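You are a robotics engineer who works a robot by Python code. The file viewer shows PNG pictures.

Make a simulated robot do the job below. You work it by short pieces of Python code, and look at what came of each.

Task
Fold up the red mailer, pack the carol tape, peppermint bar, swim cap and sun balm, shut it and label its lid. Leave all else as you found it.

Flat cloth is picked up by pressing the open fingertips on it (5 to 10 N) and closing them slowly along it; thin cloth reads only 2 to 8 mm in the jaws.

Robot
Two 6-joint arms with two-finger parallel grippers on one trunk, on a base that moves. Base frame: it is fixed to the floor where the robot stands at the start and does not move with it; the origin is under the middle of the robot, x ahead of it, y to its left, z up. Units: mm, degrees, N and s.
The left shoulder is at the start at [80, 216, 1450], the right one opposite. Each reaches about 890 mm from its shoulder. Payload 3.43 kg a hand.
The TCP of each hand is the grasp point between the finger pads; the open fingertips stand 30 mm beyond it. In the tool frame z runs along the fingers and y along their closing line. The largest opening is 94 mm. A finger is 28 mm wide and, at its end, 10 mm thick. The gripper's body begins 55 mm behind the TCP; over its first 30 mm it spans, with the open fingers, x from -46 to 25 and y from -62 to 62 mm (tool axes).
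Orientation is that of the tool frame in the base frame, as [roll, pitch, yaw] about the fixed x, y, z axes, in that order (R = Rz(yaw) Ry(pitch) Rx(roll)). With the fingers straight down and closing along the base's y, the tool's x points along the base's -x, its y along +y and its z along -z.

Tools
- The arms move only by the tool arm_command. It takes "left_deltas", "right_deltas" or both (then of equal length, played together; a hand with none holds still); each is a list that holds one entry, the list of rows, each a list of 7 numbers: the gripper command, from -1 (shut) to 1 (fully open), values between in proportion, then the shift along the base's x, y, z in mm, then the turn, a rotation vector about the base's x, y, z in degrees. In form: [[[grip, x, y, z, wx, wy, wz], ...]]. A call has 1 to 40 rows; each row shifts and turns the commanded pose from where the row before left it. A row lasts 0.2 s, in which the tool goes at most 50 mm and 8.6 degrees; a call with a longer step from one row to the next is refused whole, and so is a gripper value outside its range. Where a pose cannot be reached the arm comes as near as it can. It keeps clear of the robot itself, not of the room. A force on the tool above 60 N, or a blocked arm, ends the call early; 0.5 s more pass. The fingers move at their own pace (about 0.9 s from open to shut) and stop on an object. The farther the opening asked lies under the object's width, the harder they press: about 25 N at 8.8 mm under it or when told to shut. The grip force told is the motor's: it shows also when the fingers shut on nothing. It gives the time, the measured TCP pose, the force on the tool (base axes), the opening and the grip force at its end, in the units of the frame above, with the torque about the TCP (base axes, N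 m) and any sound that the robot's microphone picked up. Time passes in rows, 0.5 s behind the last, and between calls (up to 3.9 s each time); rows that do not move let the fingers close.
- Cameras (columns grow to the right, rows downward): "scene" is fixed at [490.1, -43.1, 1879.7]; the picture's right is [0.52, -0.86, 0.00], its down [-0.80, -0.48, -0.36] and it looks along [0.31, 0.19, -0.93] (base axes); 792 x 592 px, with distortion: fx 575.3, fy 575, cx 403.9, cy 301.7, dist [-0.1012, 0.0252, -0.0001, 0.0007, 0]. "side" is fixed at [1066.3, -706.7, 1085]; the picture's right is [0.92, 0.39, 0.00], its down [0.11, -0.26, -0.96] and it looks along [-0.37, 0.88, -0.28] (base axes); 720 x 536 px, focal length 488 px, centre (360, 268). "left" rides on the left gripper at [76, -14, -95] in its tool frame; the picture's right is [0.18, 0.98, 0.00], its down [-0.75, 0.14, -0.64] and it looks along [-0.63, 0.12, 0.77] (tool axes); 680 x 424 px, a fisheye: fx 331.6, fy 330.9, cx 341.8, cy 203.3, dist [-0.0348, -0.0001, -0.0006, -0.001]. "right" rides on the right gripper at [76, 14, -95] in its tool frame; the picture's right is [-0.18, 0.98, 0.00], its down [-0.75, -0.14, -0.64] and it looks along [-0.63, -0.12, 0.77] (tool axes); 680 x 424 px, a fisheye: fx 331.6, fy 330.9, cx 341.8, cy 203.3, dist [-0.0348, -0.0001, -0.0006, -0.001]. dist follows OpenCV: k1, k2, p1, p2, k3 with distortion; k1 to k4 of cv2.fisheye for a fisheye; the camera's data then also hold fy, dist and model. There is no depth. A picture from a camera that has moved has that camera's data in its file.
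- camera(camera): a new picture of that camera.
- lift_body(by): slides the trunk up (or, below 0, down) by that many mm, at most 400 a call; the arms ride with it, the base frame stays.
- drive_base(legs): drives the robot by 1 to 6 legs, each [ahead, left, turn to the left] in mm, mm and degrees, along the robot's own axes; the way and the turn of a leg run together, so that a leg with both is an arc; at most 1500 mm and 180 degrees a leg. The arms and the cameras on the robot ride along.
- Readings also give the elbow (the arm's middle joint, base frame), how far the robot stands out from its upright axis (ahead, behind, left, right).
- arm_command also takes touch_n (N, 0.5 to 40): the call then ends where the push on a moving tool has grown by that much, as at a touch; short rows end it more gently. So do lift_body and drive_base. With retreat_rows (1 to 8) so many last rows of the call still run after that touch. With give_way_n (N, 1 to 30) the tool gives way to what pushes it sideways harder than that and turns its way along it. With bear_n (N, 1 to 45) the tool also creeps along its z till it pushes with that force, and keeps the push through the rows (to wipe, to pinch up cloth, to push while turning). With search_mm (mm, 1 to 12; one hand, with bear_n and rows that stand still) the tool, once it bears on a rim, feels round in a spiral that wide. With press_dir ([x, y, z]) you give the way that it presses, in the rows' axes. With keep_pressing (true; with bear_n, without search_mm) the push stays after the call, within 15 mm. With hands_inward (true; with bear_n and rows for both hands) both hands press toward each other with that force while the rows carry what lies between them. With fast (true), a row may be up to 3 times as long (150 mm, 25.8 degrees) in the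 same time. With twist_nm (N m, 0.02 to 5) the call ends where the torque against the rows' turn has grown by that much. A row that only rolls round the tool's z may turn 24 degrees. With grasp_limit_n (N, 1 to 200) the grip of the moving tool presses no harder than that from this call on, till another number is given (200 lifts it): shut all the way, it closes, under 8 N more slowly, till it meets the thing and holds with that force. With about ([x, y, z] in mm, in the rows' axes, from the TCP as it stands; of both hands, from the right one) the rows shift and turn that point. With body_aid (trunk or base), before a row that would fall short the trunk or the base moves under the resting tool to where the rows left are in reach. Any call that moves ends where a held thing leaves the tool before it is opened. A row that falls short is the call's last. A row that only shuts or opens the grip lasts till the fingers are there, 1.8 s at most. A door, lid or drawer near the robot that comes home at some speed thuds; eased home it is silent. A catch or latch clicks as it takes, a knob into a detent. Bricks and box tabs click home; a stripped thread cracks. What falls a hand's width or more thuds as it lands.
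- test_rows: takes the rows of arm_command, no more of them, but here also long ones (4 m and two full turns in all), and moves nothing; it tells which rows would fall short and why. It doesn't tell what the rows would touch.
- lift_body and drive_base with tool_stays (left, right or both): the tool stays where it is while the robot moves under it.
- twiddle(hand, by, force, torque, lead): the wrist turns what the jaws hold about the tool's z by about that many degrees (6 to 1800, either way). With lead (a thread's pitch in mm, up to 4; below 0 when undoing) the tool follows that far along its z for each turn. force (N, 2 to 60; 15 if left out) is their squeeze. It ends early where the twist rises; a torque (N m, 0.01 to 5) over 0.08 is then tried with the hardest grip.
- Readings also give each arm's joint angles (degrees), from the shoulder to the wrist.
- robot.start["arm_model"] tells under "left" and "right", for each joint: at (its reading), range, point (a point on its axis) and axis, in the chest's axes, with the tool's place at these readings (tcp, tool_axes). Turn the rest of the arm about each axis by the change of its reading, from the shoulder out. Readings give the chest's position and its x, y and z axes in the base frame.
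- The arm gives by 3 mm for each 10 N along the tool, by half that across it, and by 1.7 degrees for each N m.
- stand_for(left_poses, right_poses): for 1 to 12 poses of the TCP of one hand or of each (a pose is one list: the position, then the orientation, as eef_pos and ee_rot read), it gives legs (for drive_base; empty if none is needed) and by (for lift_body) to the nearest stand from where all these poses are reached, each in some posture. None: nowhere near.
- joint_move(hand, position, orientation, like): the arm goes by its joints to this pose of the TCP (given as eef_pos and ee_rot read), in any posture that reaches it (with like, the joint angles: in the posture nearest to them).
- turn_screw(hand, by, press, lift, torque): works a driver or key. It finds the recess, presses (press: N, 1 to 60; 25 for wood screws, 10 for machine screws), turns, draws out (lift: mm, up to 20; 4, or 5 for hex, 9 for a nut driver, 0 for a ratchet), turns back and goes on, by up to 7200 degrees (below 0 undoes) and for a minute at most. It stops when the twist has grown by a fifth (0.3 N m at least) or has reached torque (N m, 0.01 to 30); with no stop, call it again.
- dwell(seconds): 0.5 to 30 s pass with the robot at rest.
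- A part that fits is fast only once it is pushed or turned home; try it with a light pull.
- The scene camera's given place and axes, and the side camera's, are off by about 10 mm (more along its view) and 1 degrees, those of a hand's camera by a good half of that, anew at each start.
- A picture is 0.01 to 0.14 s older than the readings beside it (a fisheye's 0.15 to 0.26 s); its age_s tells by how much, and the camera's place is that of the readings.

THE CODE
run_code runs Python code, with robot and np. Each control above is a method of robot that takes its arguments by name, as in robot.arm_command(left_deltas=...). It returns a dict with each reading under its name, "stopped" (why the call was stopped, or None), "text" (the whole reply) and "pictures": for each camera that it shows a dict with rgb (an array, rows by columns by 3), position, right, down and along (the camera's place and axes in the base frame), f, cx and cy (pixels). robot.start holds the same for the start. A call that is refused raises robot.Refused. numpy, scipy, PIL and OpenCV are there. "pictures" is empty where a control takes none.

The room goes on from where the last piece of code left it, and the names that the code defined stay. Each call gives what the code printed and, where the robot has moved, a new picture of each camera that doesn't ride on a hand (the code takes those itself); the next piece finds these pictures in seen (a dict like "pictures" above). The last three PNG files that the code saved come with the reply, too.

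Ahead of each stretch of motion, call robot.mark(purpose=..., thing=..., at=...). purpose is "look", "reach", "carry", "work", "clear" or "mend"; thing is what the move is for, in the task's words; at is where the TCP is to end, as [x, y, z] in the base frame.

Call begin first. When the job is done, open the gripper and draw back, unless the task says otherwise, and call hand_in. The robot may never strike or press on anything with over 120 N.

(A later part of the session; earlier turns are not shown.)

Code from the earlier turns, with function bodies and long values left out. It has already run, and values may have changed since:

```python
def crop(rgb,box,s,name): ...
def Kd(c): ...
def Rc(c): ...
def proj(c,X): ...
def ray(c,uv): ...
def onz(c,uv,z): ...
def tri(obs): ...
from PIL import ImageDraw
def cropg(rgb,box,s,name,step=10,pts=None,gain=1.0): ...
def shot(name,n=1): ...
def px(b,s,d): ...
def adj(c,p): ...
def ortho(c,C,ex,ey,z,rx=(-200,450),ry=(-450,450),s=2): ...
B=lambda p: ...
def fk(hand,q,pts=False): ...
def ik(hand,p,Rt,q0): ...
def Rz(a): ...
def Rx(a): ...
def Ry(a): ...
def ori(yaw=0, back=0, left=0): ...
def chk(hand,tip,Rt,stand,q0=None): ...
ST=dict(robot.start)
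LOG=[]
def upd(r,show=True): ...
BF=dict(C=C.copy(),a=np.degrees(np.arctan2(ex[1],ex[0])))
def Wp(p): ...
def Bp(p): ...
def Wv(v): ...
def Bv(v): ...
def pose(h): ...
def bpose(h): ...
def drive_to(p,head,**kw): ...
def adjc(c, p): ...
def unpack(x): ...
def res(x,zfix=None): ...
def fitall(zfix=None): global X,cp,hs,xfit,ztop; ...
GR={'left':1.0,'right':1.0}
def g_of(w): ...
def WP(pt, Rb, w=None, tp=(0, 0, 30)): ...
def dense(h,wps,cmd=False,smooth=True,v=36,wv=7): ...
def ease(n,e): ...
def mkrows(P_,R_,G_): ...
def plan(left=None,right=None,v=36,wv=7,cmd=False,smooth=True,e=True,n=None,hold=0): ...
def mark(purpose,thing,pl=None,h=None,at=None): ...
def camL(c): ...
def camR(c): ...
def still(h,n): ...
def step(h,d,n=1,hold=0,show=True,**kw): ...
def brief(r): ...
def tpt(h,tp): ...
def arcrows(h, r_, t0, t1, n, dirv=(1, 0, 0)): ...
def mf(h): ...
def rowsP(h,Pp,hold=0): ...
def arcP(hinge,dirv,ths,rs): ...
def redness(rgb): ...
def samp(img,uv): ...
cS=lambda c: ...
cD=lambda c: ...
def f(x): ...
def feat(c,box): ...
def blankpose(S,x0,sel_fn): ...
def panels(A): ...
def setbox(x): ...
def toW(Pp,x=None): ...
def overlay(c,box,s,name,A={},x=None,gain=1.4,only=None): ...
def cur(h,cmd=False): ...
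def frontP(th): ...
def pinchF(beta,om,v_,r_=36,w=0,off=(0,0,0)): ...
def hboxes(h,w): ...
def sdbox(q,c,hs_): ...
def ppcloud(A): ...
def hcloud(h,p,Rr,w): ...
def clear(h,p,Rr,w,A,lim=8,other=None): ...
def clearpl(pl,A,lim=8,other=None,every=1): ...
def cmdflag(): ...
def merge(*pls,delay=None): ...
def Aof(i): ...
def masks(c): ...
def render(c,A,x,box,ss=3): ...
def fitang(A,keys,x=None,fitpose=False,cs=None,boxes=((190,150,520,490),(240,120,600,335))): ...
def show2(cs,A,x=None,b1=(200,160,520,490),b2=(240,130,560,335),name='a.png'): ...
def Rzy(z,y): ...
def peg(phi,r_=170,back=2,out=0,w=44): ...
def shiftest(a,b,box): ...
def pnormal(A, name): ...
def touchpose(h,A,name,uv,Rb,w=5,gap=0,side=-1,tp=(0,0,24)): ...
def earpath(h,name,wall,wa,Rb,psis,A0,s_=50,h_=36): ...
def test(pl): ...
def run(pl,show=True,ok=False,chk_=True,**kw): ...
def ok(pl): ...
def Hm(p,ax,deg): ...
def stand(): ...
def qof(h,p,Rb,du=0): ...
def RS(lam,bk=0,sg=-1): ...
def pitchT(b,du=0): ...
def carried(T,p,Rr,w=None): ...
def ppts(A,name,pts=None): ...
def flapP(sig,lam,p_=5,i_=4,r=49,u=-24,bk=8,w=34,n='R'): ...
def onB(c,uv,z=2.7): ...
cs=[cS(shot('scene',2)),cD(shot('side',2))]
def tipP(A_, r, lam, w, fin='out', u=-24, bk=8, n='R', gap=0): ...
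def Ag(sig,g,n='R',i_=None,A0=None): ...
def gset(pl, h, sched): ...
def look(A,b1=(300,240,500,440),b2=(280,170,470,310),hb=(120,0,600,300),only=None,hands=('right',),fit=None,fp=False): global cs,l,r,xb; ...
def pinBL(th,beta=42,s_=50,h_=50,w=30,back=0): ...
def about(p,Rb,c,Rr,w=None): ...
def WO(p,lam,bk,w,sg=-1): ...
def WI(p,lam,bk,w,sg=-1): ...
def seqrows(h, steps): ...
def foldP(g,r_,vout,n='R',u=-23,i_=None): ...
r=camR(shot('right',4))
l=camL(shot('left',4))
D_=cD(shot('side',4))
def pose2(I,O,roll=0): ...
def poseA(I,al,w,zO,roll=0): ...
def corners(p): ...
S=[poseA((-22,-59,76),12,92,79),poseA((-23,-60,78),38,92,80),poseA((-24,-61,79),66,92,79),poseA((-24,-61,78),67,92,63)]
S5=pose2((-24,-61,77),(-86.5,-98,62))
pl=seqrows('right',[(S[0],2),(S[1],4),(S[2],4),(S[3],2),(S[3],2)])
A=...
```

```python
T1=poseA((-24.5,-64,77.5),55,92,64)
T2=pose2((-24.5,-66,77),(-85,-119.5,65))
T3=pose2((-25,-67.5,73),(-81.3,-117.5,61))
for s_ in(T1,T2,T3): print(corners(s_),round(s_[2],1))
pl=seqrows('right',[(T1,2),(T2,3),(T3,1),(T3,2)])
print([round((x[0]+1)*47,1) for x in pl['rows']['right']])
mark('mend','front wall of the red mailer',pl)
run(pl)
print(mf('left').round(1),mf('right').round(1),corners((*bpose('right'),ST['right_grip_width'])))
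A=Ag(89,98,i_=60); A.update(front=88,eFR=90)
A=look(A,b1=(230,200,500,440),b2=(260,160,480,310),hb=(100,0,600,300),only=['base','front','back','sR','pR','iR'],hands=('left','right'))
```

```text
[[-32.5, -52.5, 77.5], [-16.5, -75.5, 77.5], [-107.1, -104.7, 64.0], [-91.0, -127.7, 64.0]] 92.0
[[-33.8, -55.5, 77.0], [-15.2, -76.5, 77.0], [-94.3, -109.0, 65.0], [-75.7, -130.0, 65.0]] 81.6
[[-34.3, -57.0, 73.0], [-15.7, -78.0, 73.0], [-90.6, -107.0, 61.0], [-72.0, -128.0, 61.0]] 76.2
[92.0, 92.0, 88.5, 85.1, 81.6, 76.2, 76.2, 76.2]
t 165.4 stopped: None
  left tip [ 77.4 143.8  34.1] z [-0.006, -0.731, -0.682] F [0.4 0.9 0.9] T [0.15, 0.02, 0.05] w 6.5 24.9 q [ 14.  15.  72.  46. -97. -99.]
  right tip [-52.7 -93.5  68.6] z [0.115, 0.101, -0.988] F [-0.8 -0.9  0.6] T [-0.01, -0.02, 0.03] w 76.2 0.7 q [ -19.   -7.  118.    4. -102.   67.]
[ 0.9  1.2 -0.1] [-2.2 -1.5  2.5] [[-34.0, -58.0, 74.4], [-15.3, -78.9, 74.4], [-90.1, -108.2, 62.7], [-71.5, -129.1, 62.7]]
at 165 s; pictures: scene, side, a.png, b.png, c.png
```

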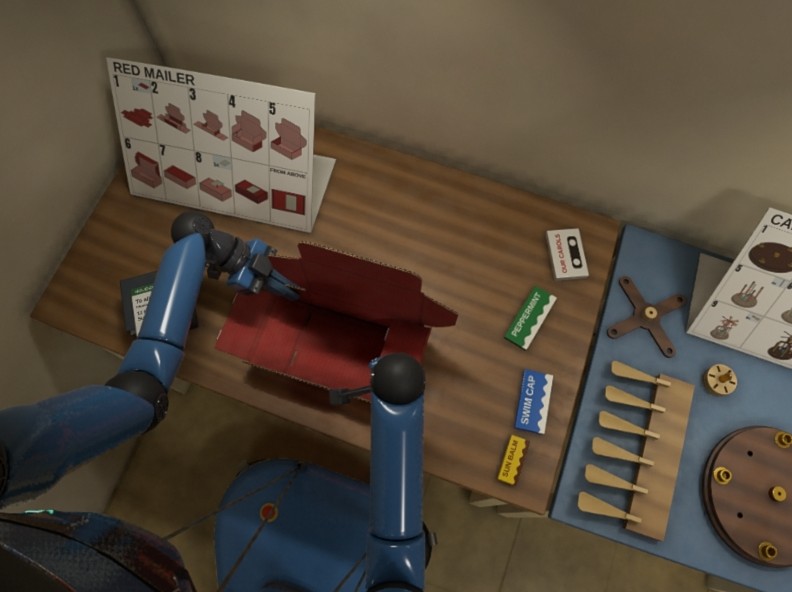

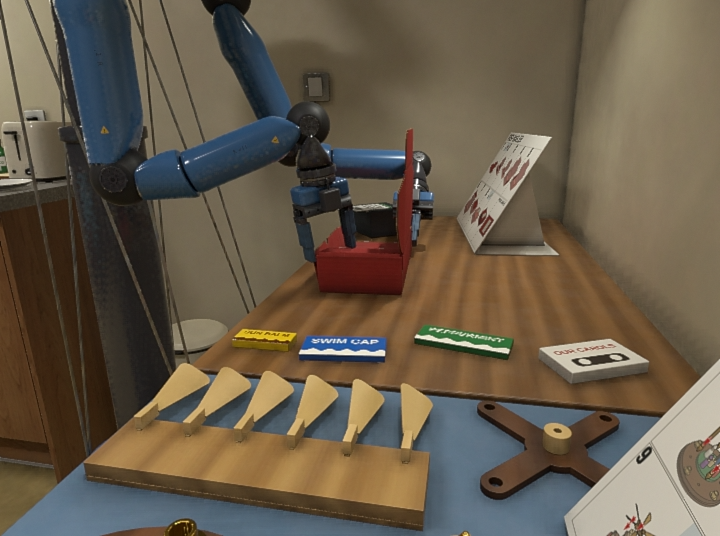

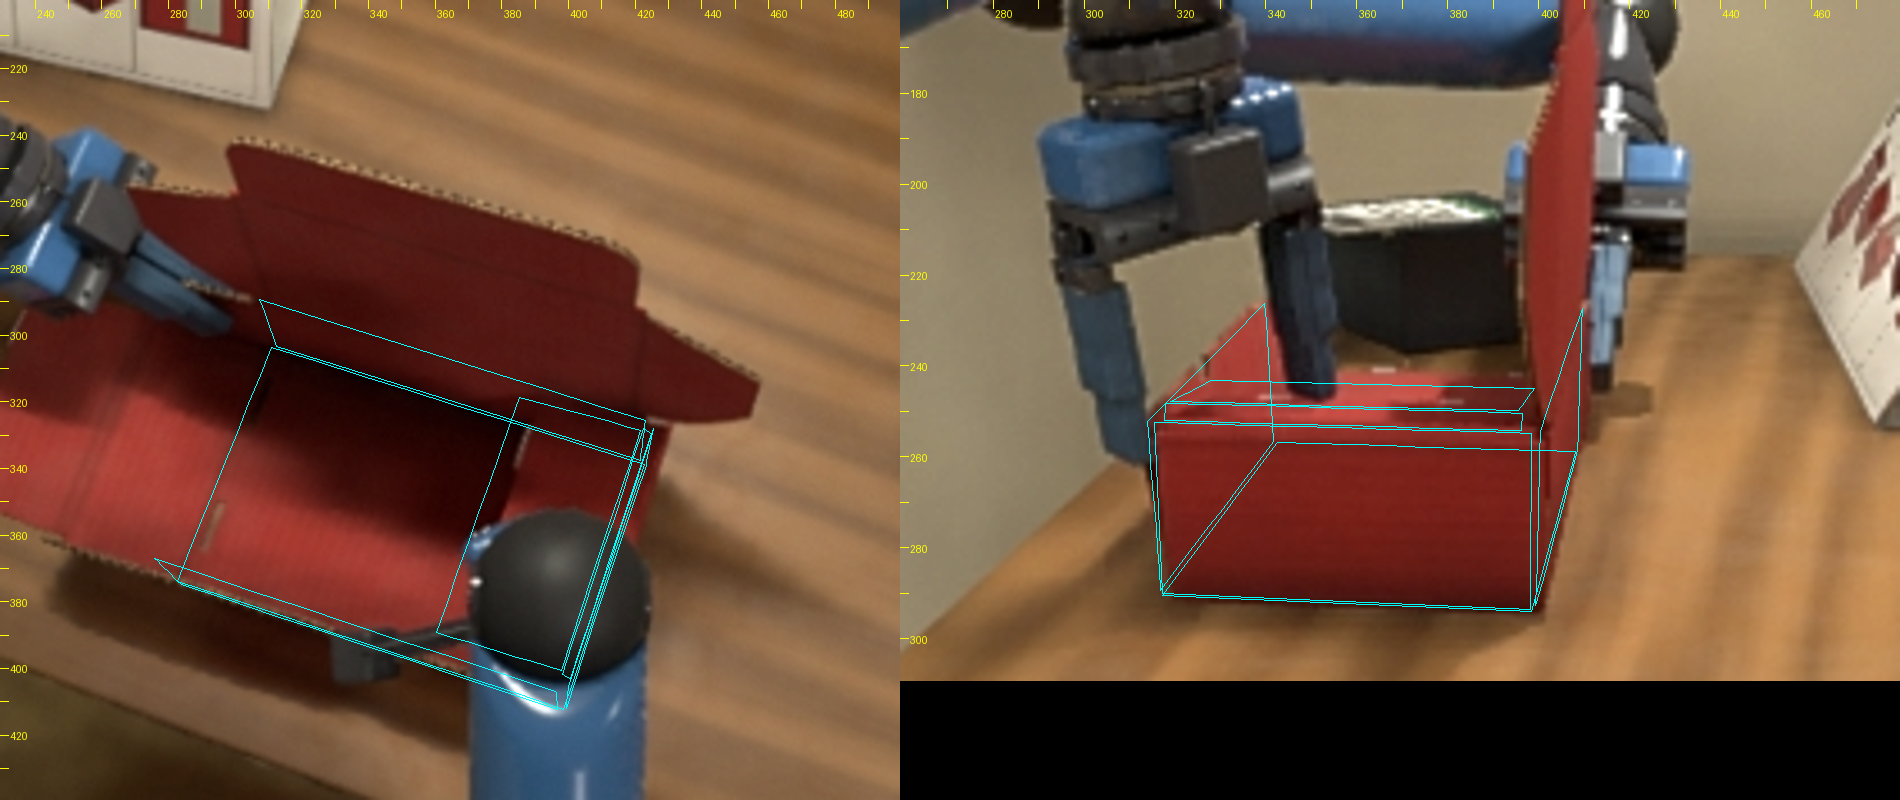

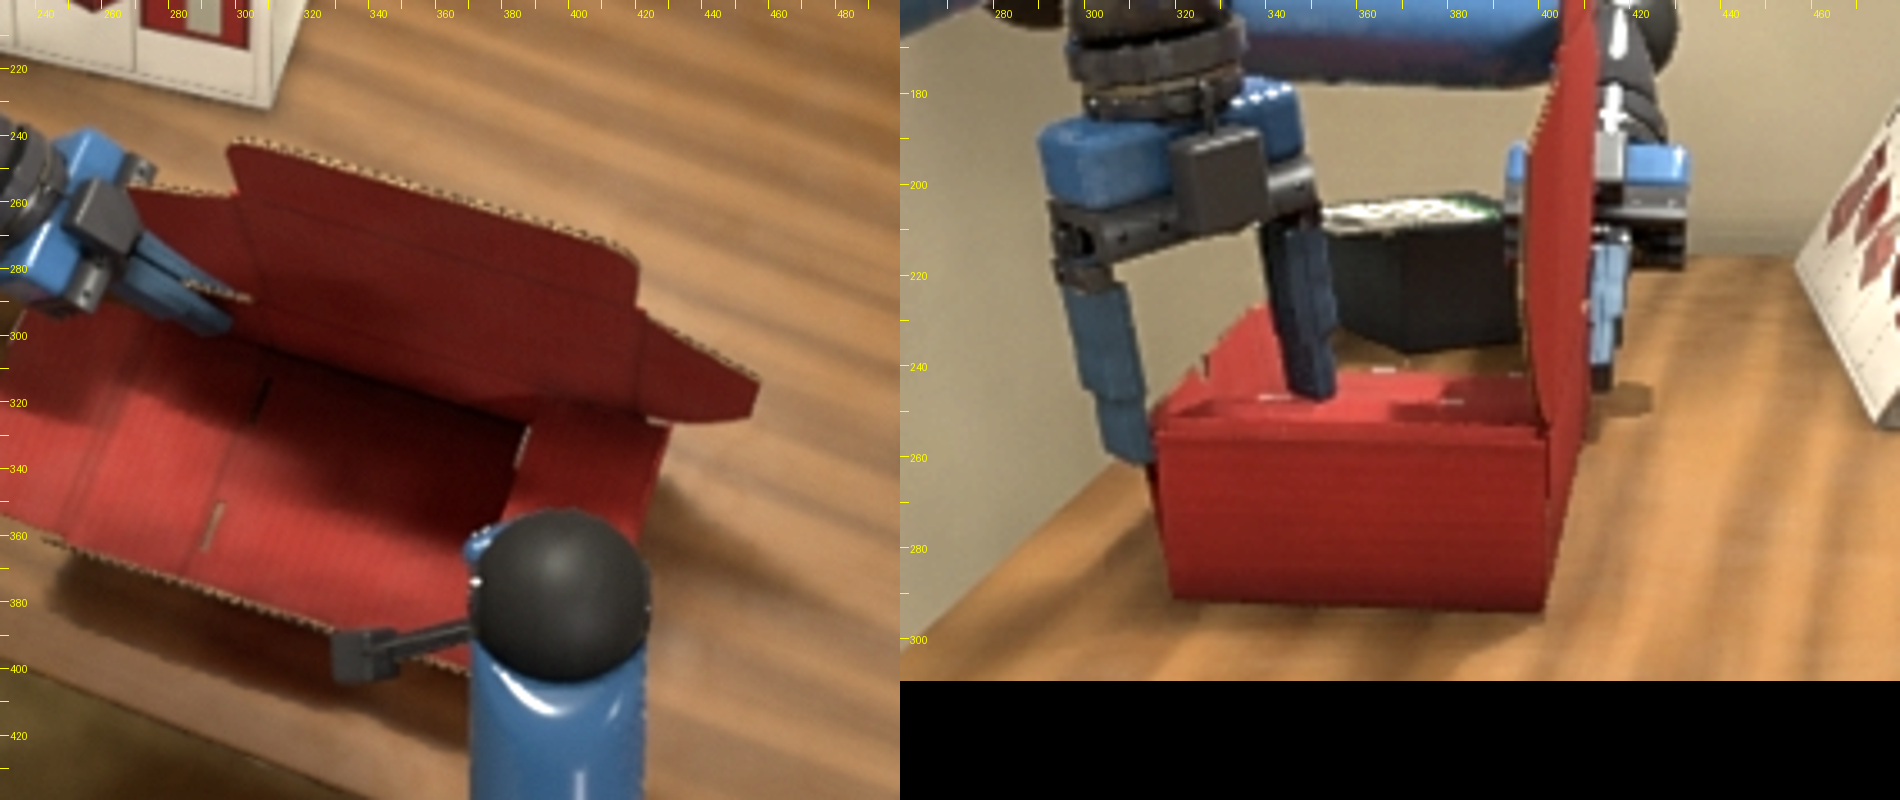

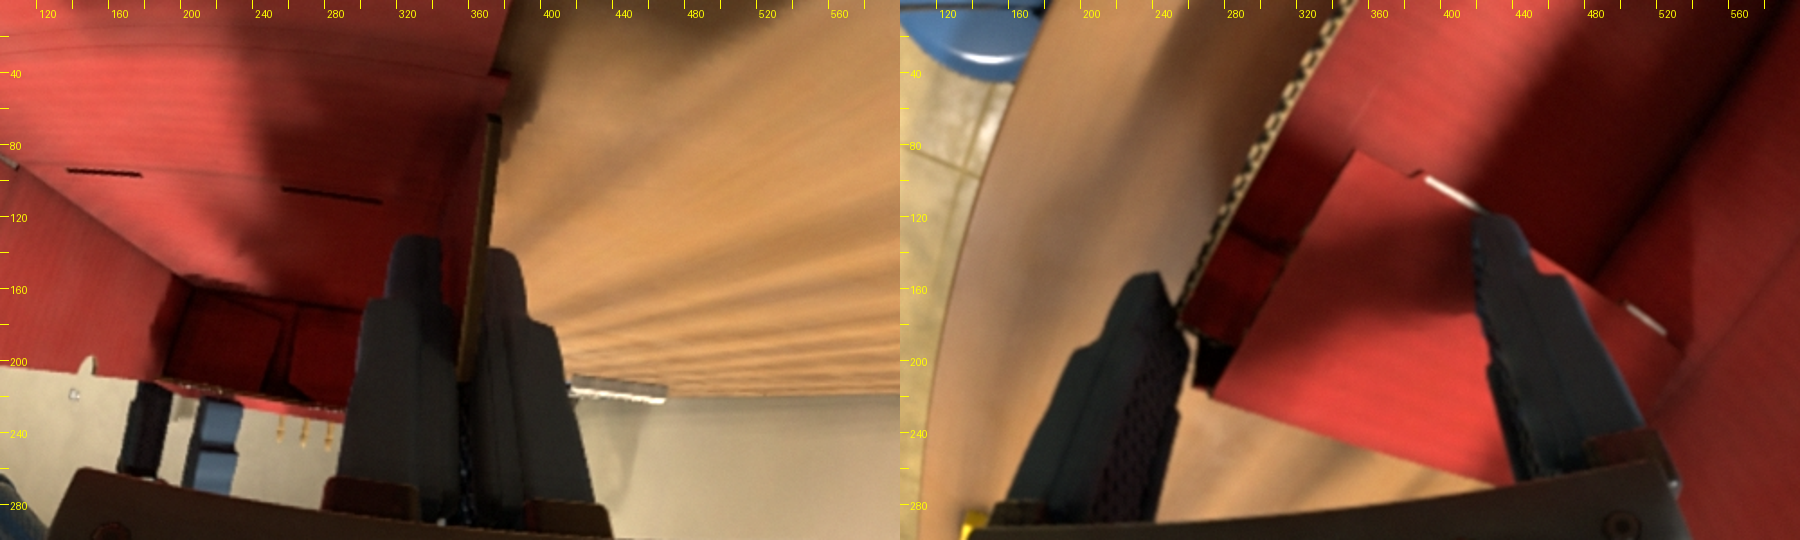

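```python
A.update(sR=83,front=84)
A,xb,cs=fitang(A,['back','front','sR'],fitpose=True,cs=cs)
r=camR(shot('right',3))
cropg(r['rgb'],(220,120,340,240),8,'a.png',gain=2.2)
overlay(r,(200,0,560,300),3.4,'b.png',A,xb,gain=1.8,only=['base','front','back','sR','pR','iR','eFR'])
cropg(l['rgb'],(160,140,310,245),8,'c.png',gain=3.5)
print(BF['x'])
```

```text
{'back': 89.1, 'front': 87.2, 'sR': 83.1} [-24.6, 10.6, 2.2]
[-26.1  11.5   1.9]
at 165 s; pictures: a.png, b.png, c.png
```

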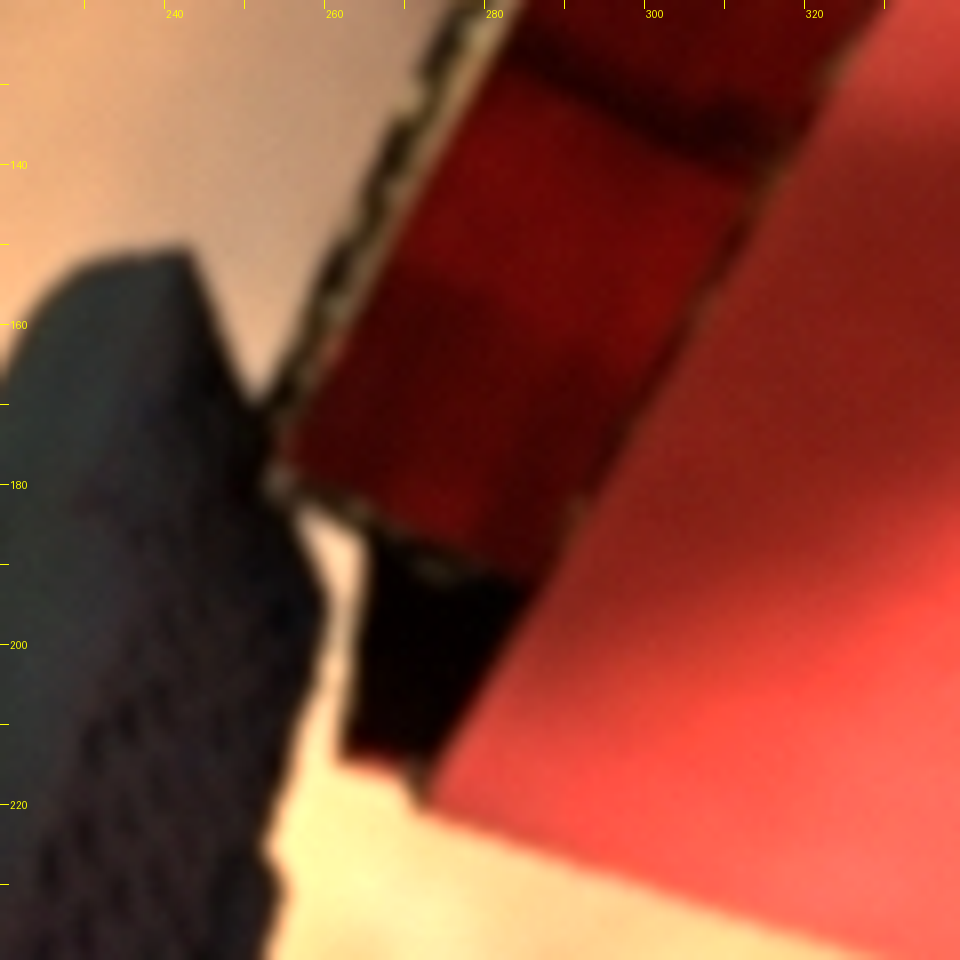

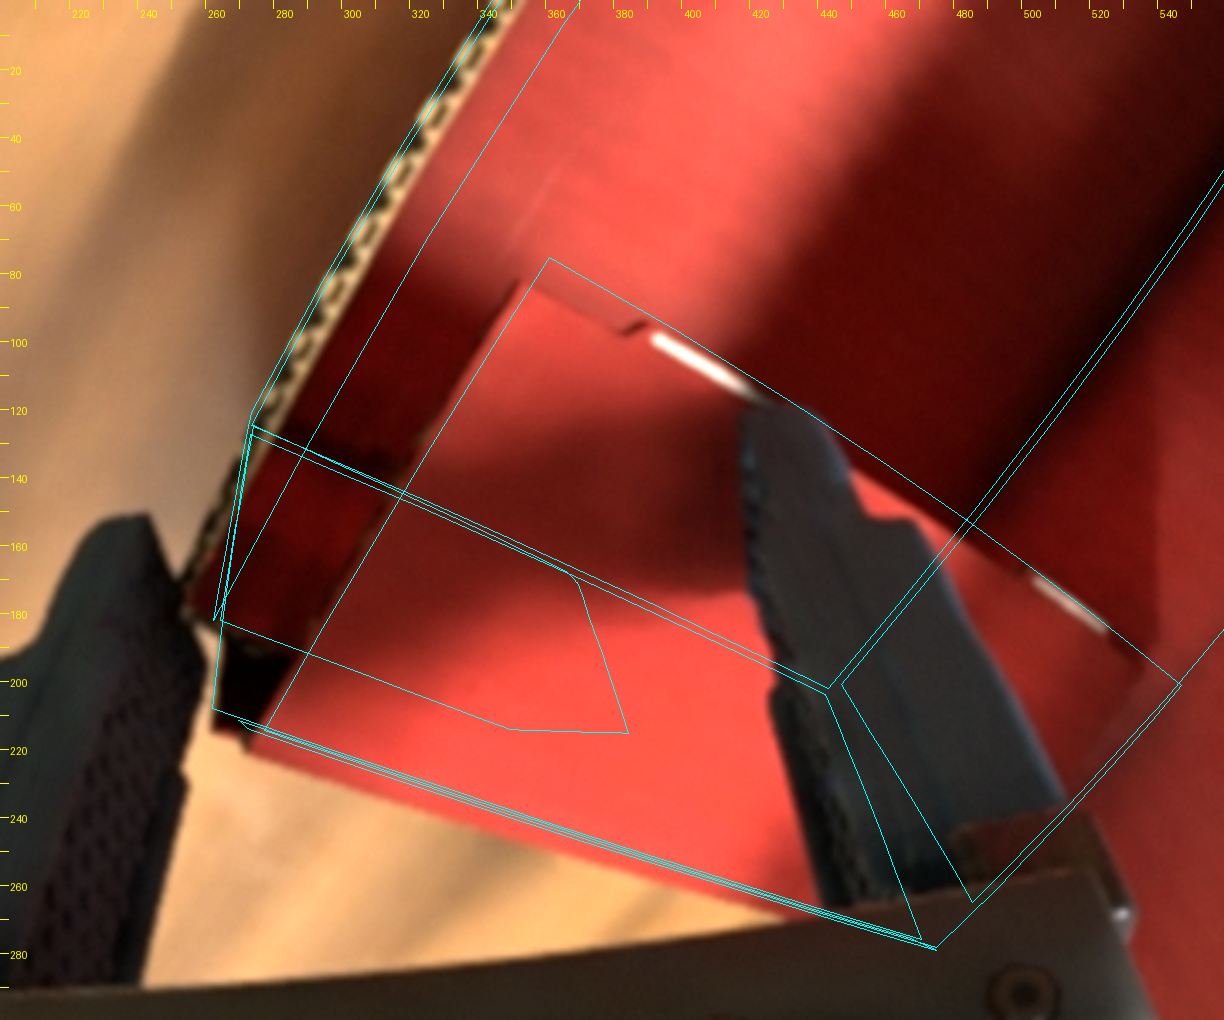

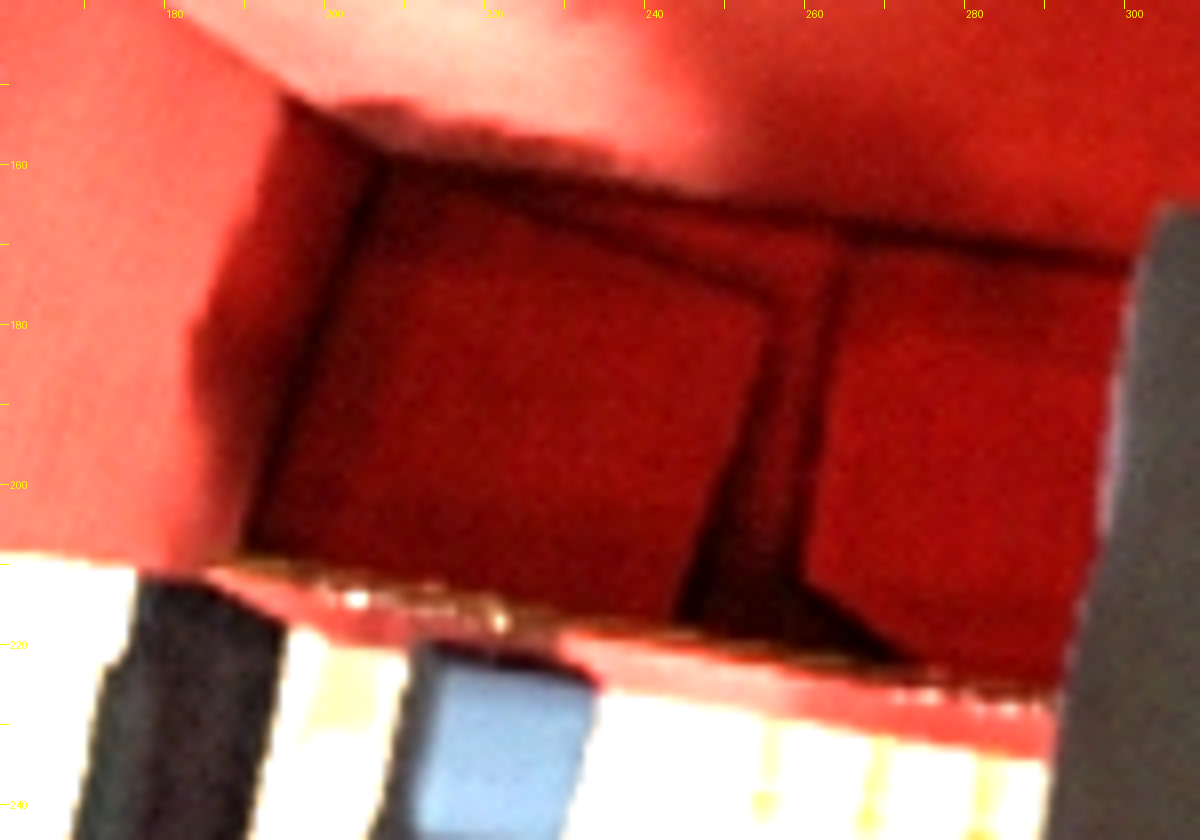

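```python
l=camL(shot('left',4))
def ov2(c,box,s,name,As,x=None,only=None,gain=3,sh=(0,0)):
    im=cropg(c['rgb'],box,s,name,gain=gain); d=ImageDraw.Draw(im)
    for A_,col in zip(As,['cyan','yellow','lime']):
        for n in only:
            q=ppts(A_,n); q=np.vstack([q,q[:1]])
            for i in range(len(q)-1):
                Wq=toW(q[i]+np.linspace(0,1,9)[:,None]*(q[i+1]-q[i]),x)
                uv=(proj(c,Wq)+sh-np.array(box[:2])+.5)*s; d.line([tuple(p) for p in uv],fill=col,width=1)
    im.save(name)
x1=[-26.1+2.2,11.5-1.5,1.9+1.1]
ov2(l,(160,140,310,245),9,'a.png',[{**A,'front':80},{**A,'front':86}],x1,['eFR','eBR','base'])
ov2(r,(220,60,400,240),6,'b.png',[{**A,'front':80},{**A,'front':86}],x1,['eFR','front','base','sR'],gain=2)
ov2(cs[1],(300,230,415,300),12,'c.png',[{**A,'front':80},{**A,'front':86}],x1,['front','base','sR','back'],gain=2)
```

```text
at 165 s; pictures: a.png, b.png, c.png
```

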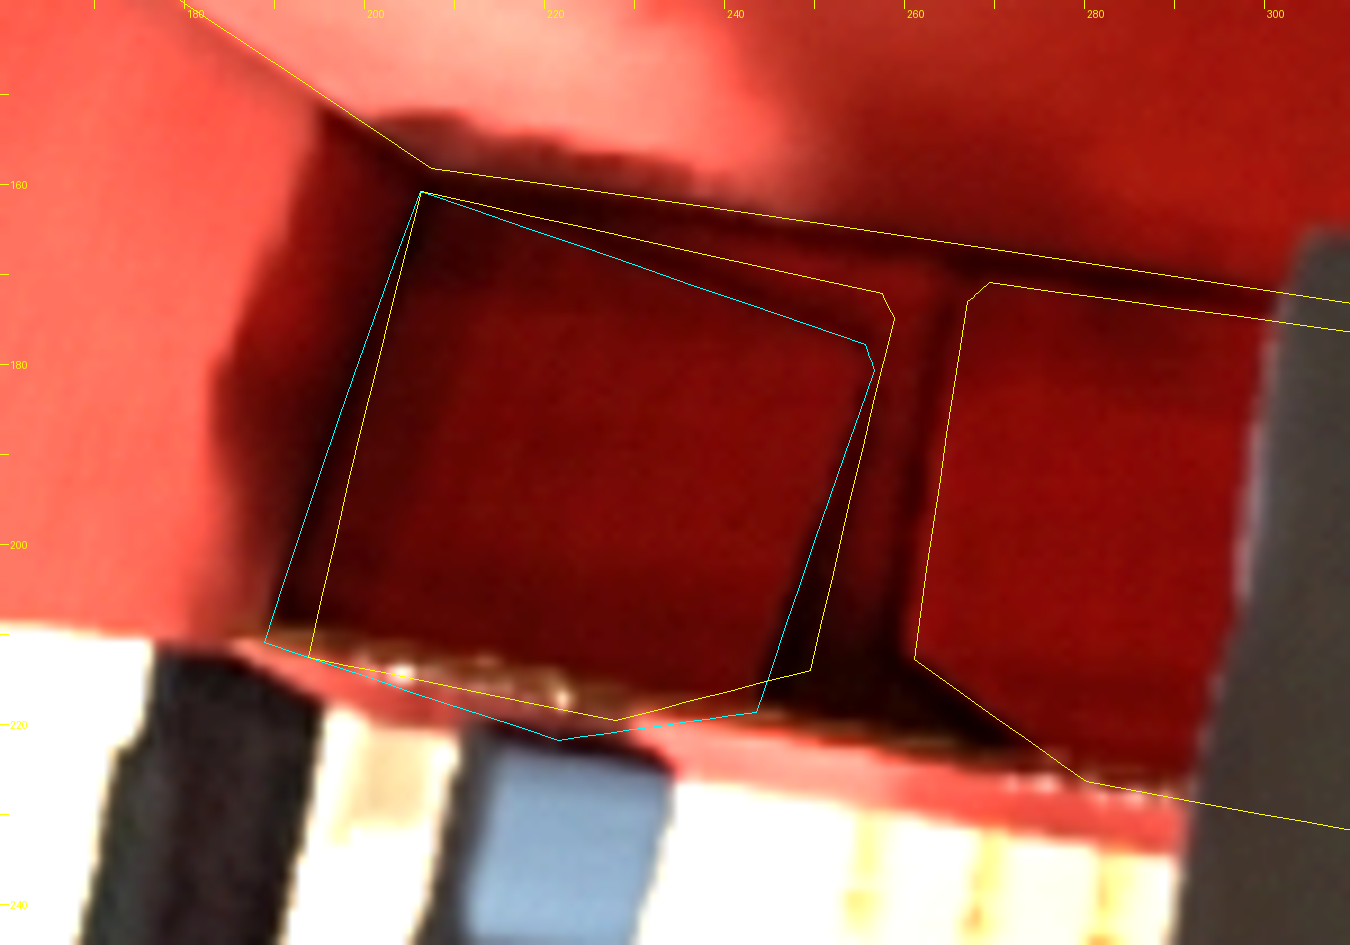

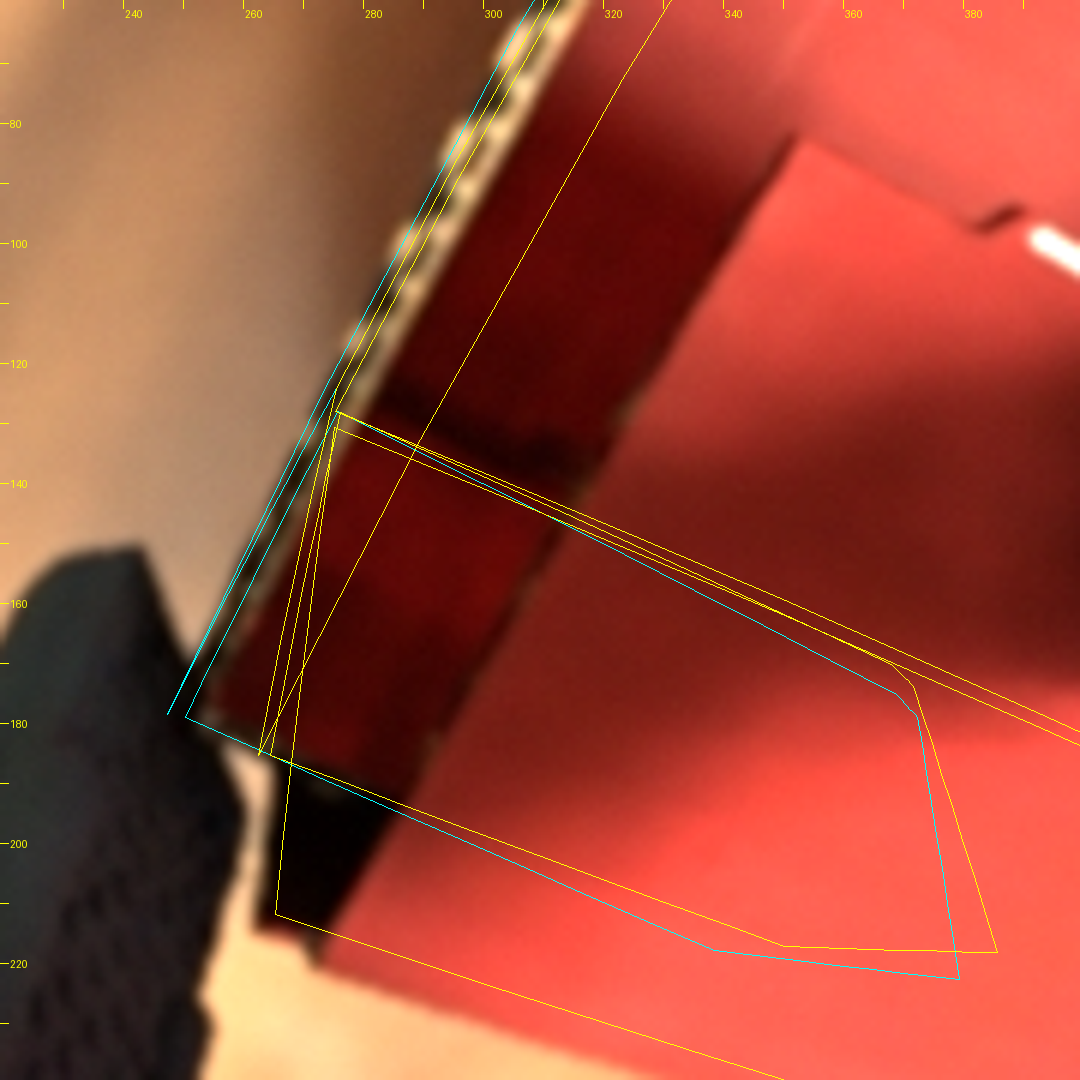

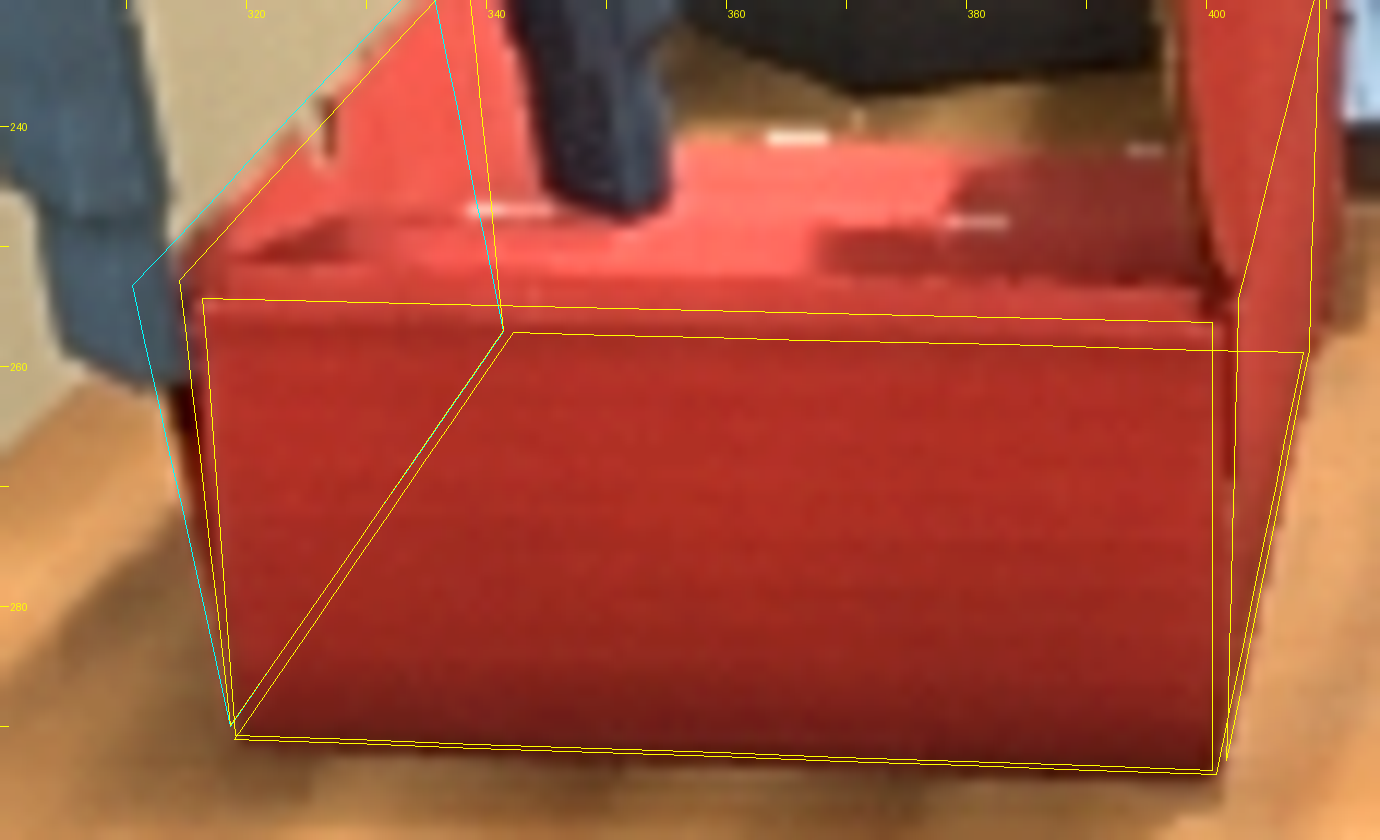

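```python
U1=pose2((-33,-66.5,75),(-79.3,-116.3,64))
U2=pose2((-42,-66,73),(-77.6,-116.8,63))
for s_ in(U1,U2): print(corners(s_),round(s_[2],1))
pl=seqrows('right',[(U1,2),(U2,2),(U2,3)])
mark('mend','front wall of the red mailer',pl)
run(pl)
print(mf('left').round(1),mf('right').round(1),corners((*bpose('right'),ST['right_grip_width'])))
A=Ag(89,100,i_=55); A.update(front=88,eFR=90)
def look2(x1=None,As=None,rb=(220,40,460,260)):
    global cs,l,r
    l=camL(shot('left',3)); r=camR(shot('right',2)); cs=[cS(shot('scene',1)),cD(shot('side',3))]
    ov2(l,(160,140,310,245),7,'a.png',As or [A],x1,['eFR','eBR','base','iR'])
    ov2(r,rb,4,'b.png',As or [A],x1,['eFR','front','base','sR','iR'],gain=2)
    ov2(cs[1],(290,215,425,305),9,'c.png',As or [A],x1,['front','base','sR','back'],gain=2)
look2()
```

```text
[[-43.3, -57.0, 75.0], [-22.7, -76.0, 75.0], [-89.6, -106.8, 64.0], [-69.0, -125.8, 64.0]] 68.9
[[-53.5, -58.0, 73.0], [-30.5, -74.0, 73.0], [-89.1, -108.8, 63.0], [-66.1, -124.8, 63.0]] 62.8
t 166.9 stopped: None
  left tip [ 77.3 143.7  34.1] z [-0.006, -0.731, -0.682] F [0.5 1.3 1.4] T [-0.13, 0.03, 0.05] w 6.5 24.4 q [ 14.  15.  72.  46. -97. -99.]
  right tip [-60.3 -91.2  68.3] z [0.094, 0.134, -0.987] F [-1.6 -1.4  1. ] T [0.02, -0.0, -0.01] w 63.2 0.4 q [ -18.   -8.  118.    6. -103.   53.]
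[0.6 1.3 0.8] [-0.8 -0.6  1.8] [[-53.9, -57.6, 73.5], [-31.0, -73.7, 73.5], [-89.7, -108.6, 63.1], [-66.8, -124.7, 63.1]]
at 167 s; pictures: scene, side, a.png, b.png, c.png
```

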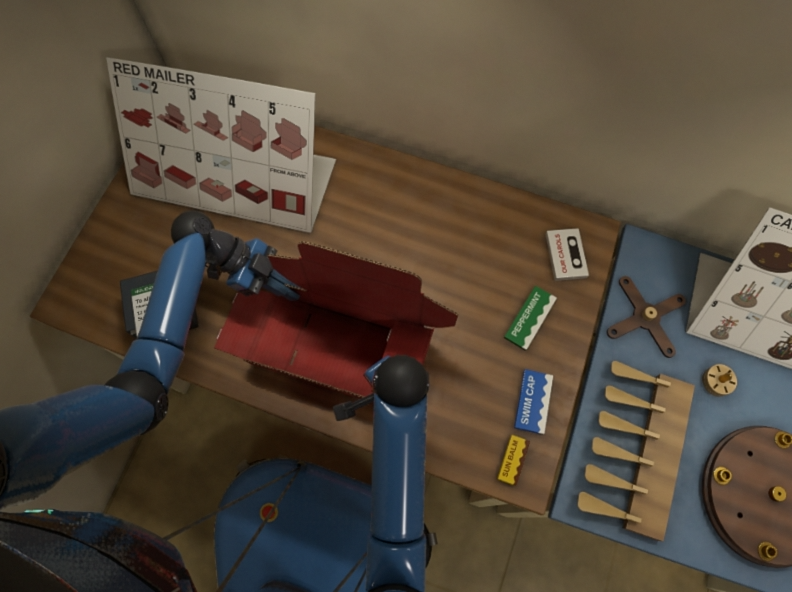

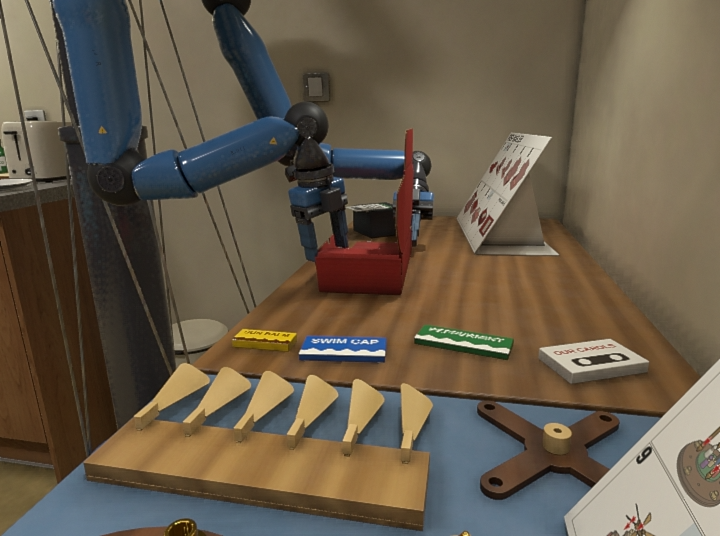

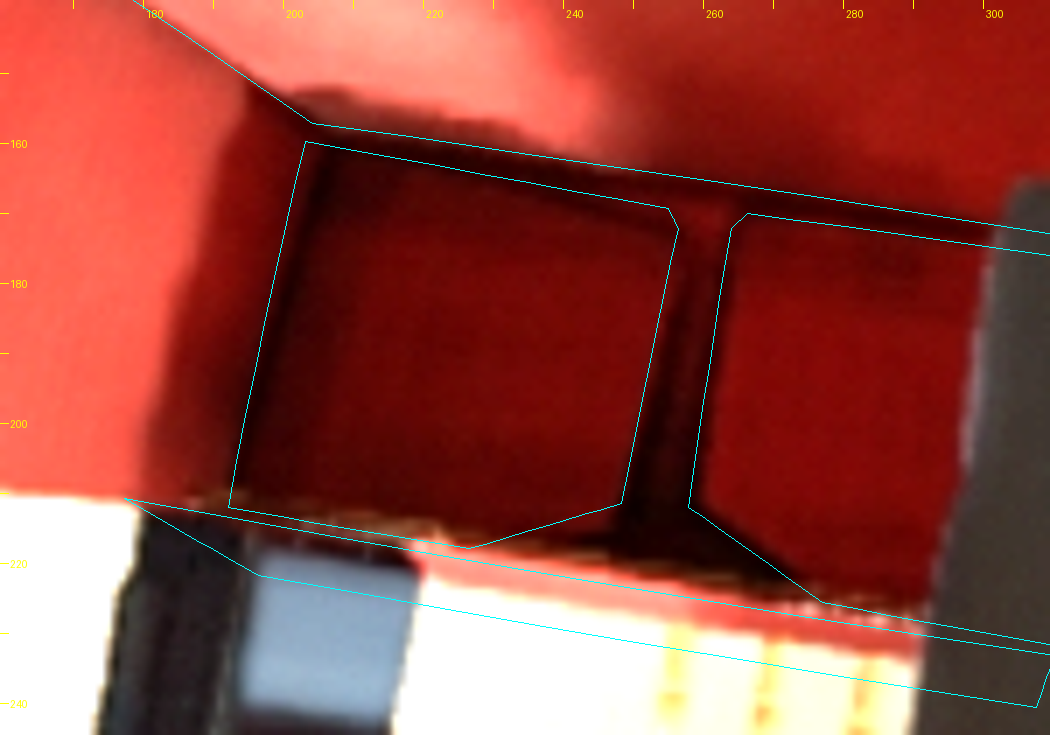

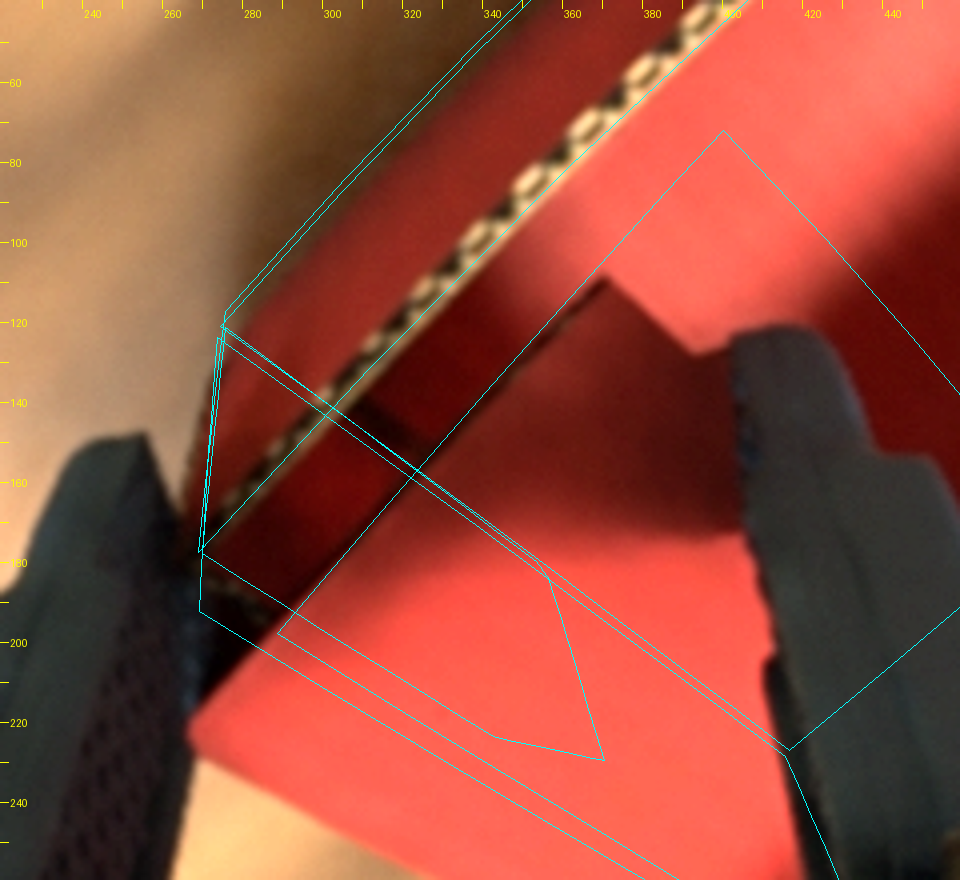

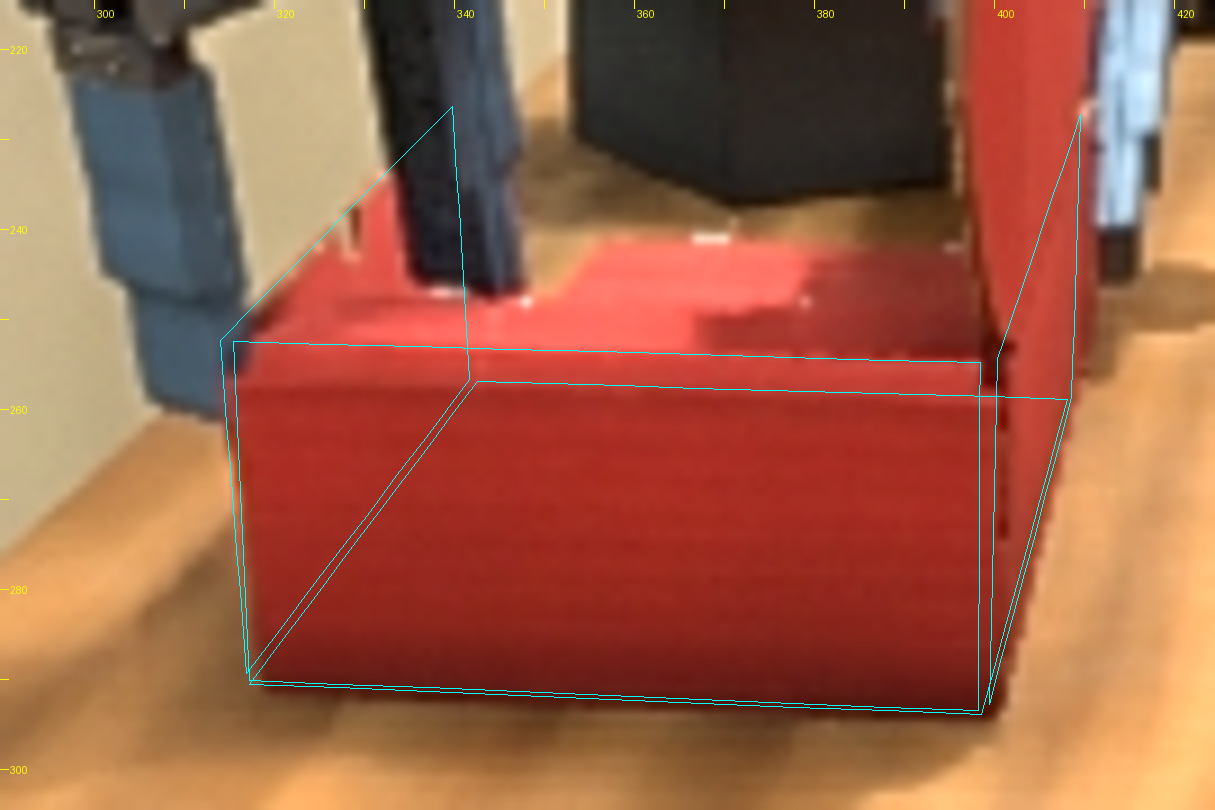

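```python
def poseO(O,al,vI,zI,tilt=9):
    d=(vI-O[1])/np.cos(np.radians(al)); return pose2((O[0]+d*np.sin(np.radians(al)),vI,zI),(O[0],O[1],zI-d*np.tan(np.radians(tilt))))
A1=poseO((-88,-120),38,-67,73); A2=poseO((-90,-137),33,-69,73); A3=poseO((-81,-137),29,-70,73)
for s_ in(A1,A2,A3): print(corners(s_),round(s_[2],1))
pl=seqrows('right',[(A1,2),(A2,2),(A3,2),(A3,1)])
print([round((x[0]+1)*47,1) for x in pl['rows']['right']])
mark('mend','right side wall of the red mailer',pl)
run(pl)
print(Bv(ST['left_ft_force']).round(1),Bv(ST['right_ft_force']).round(1),corners((*bpose('right'),ST['right_grip_width'])))
A=Ag(82,105,i_=55); A.update(front=79,eFR=90)
x1=[-26.1+1.3,11.5-.9,1.9+.65]
look2(x1)
```

```text
[[-57.6, -58.4, 73.0], [-35.6, -75.6, 73.0], [-99.0, -111.4, 62.3], [-77.0, -128.6, 62.3]] 68.1
[[-57.6, -61.4, 73.0], [-34.1, -76.6, 73.0], [-101.7, -129.4, 60.2], [-78.3, -144.6, 60.2]] 82.1
[[-56.1, -63.2, 73.0], [-31.6, -76.8, 73.0], [-93.2, -130.2, 60.9], [-68.8, -143.8, 60.9]] 77.6
[65.5, 68.1, 75.1, 82.1, 79.8, 77.6, 77.6]
t 168.6 stopped: None
  left tip [ 76.8 143.4  34.2] z [-0.008, -0.733, -0.681] F [ 0.8 -0.3  1.1] T [-0.13, 0.05, 0.0] w 6.5 24.5 q [ 13.  15.  72.  46. -97. -99.]
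  right tip [ -63.4 -102.7   69. ] z [0.076, 0.143, -0.987] F [-2.2  1.1  3.8] T [0.11, -0.1, 0.06] w 77.7 0.4 q [ -15.   -8.  119.    7. -104.   45.]
[ 0.8 -0.3  1.1] [-2.2  1.1  3.8] [[-57.3, -62.4, 75.3], [-32.7, -75.8, 75.2], [-94.1, -129.6, 62.7], [-69.6, -143.1, 62.7]]
at 169 s; pictures: scene, side, a.png, b.png, c.png
```

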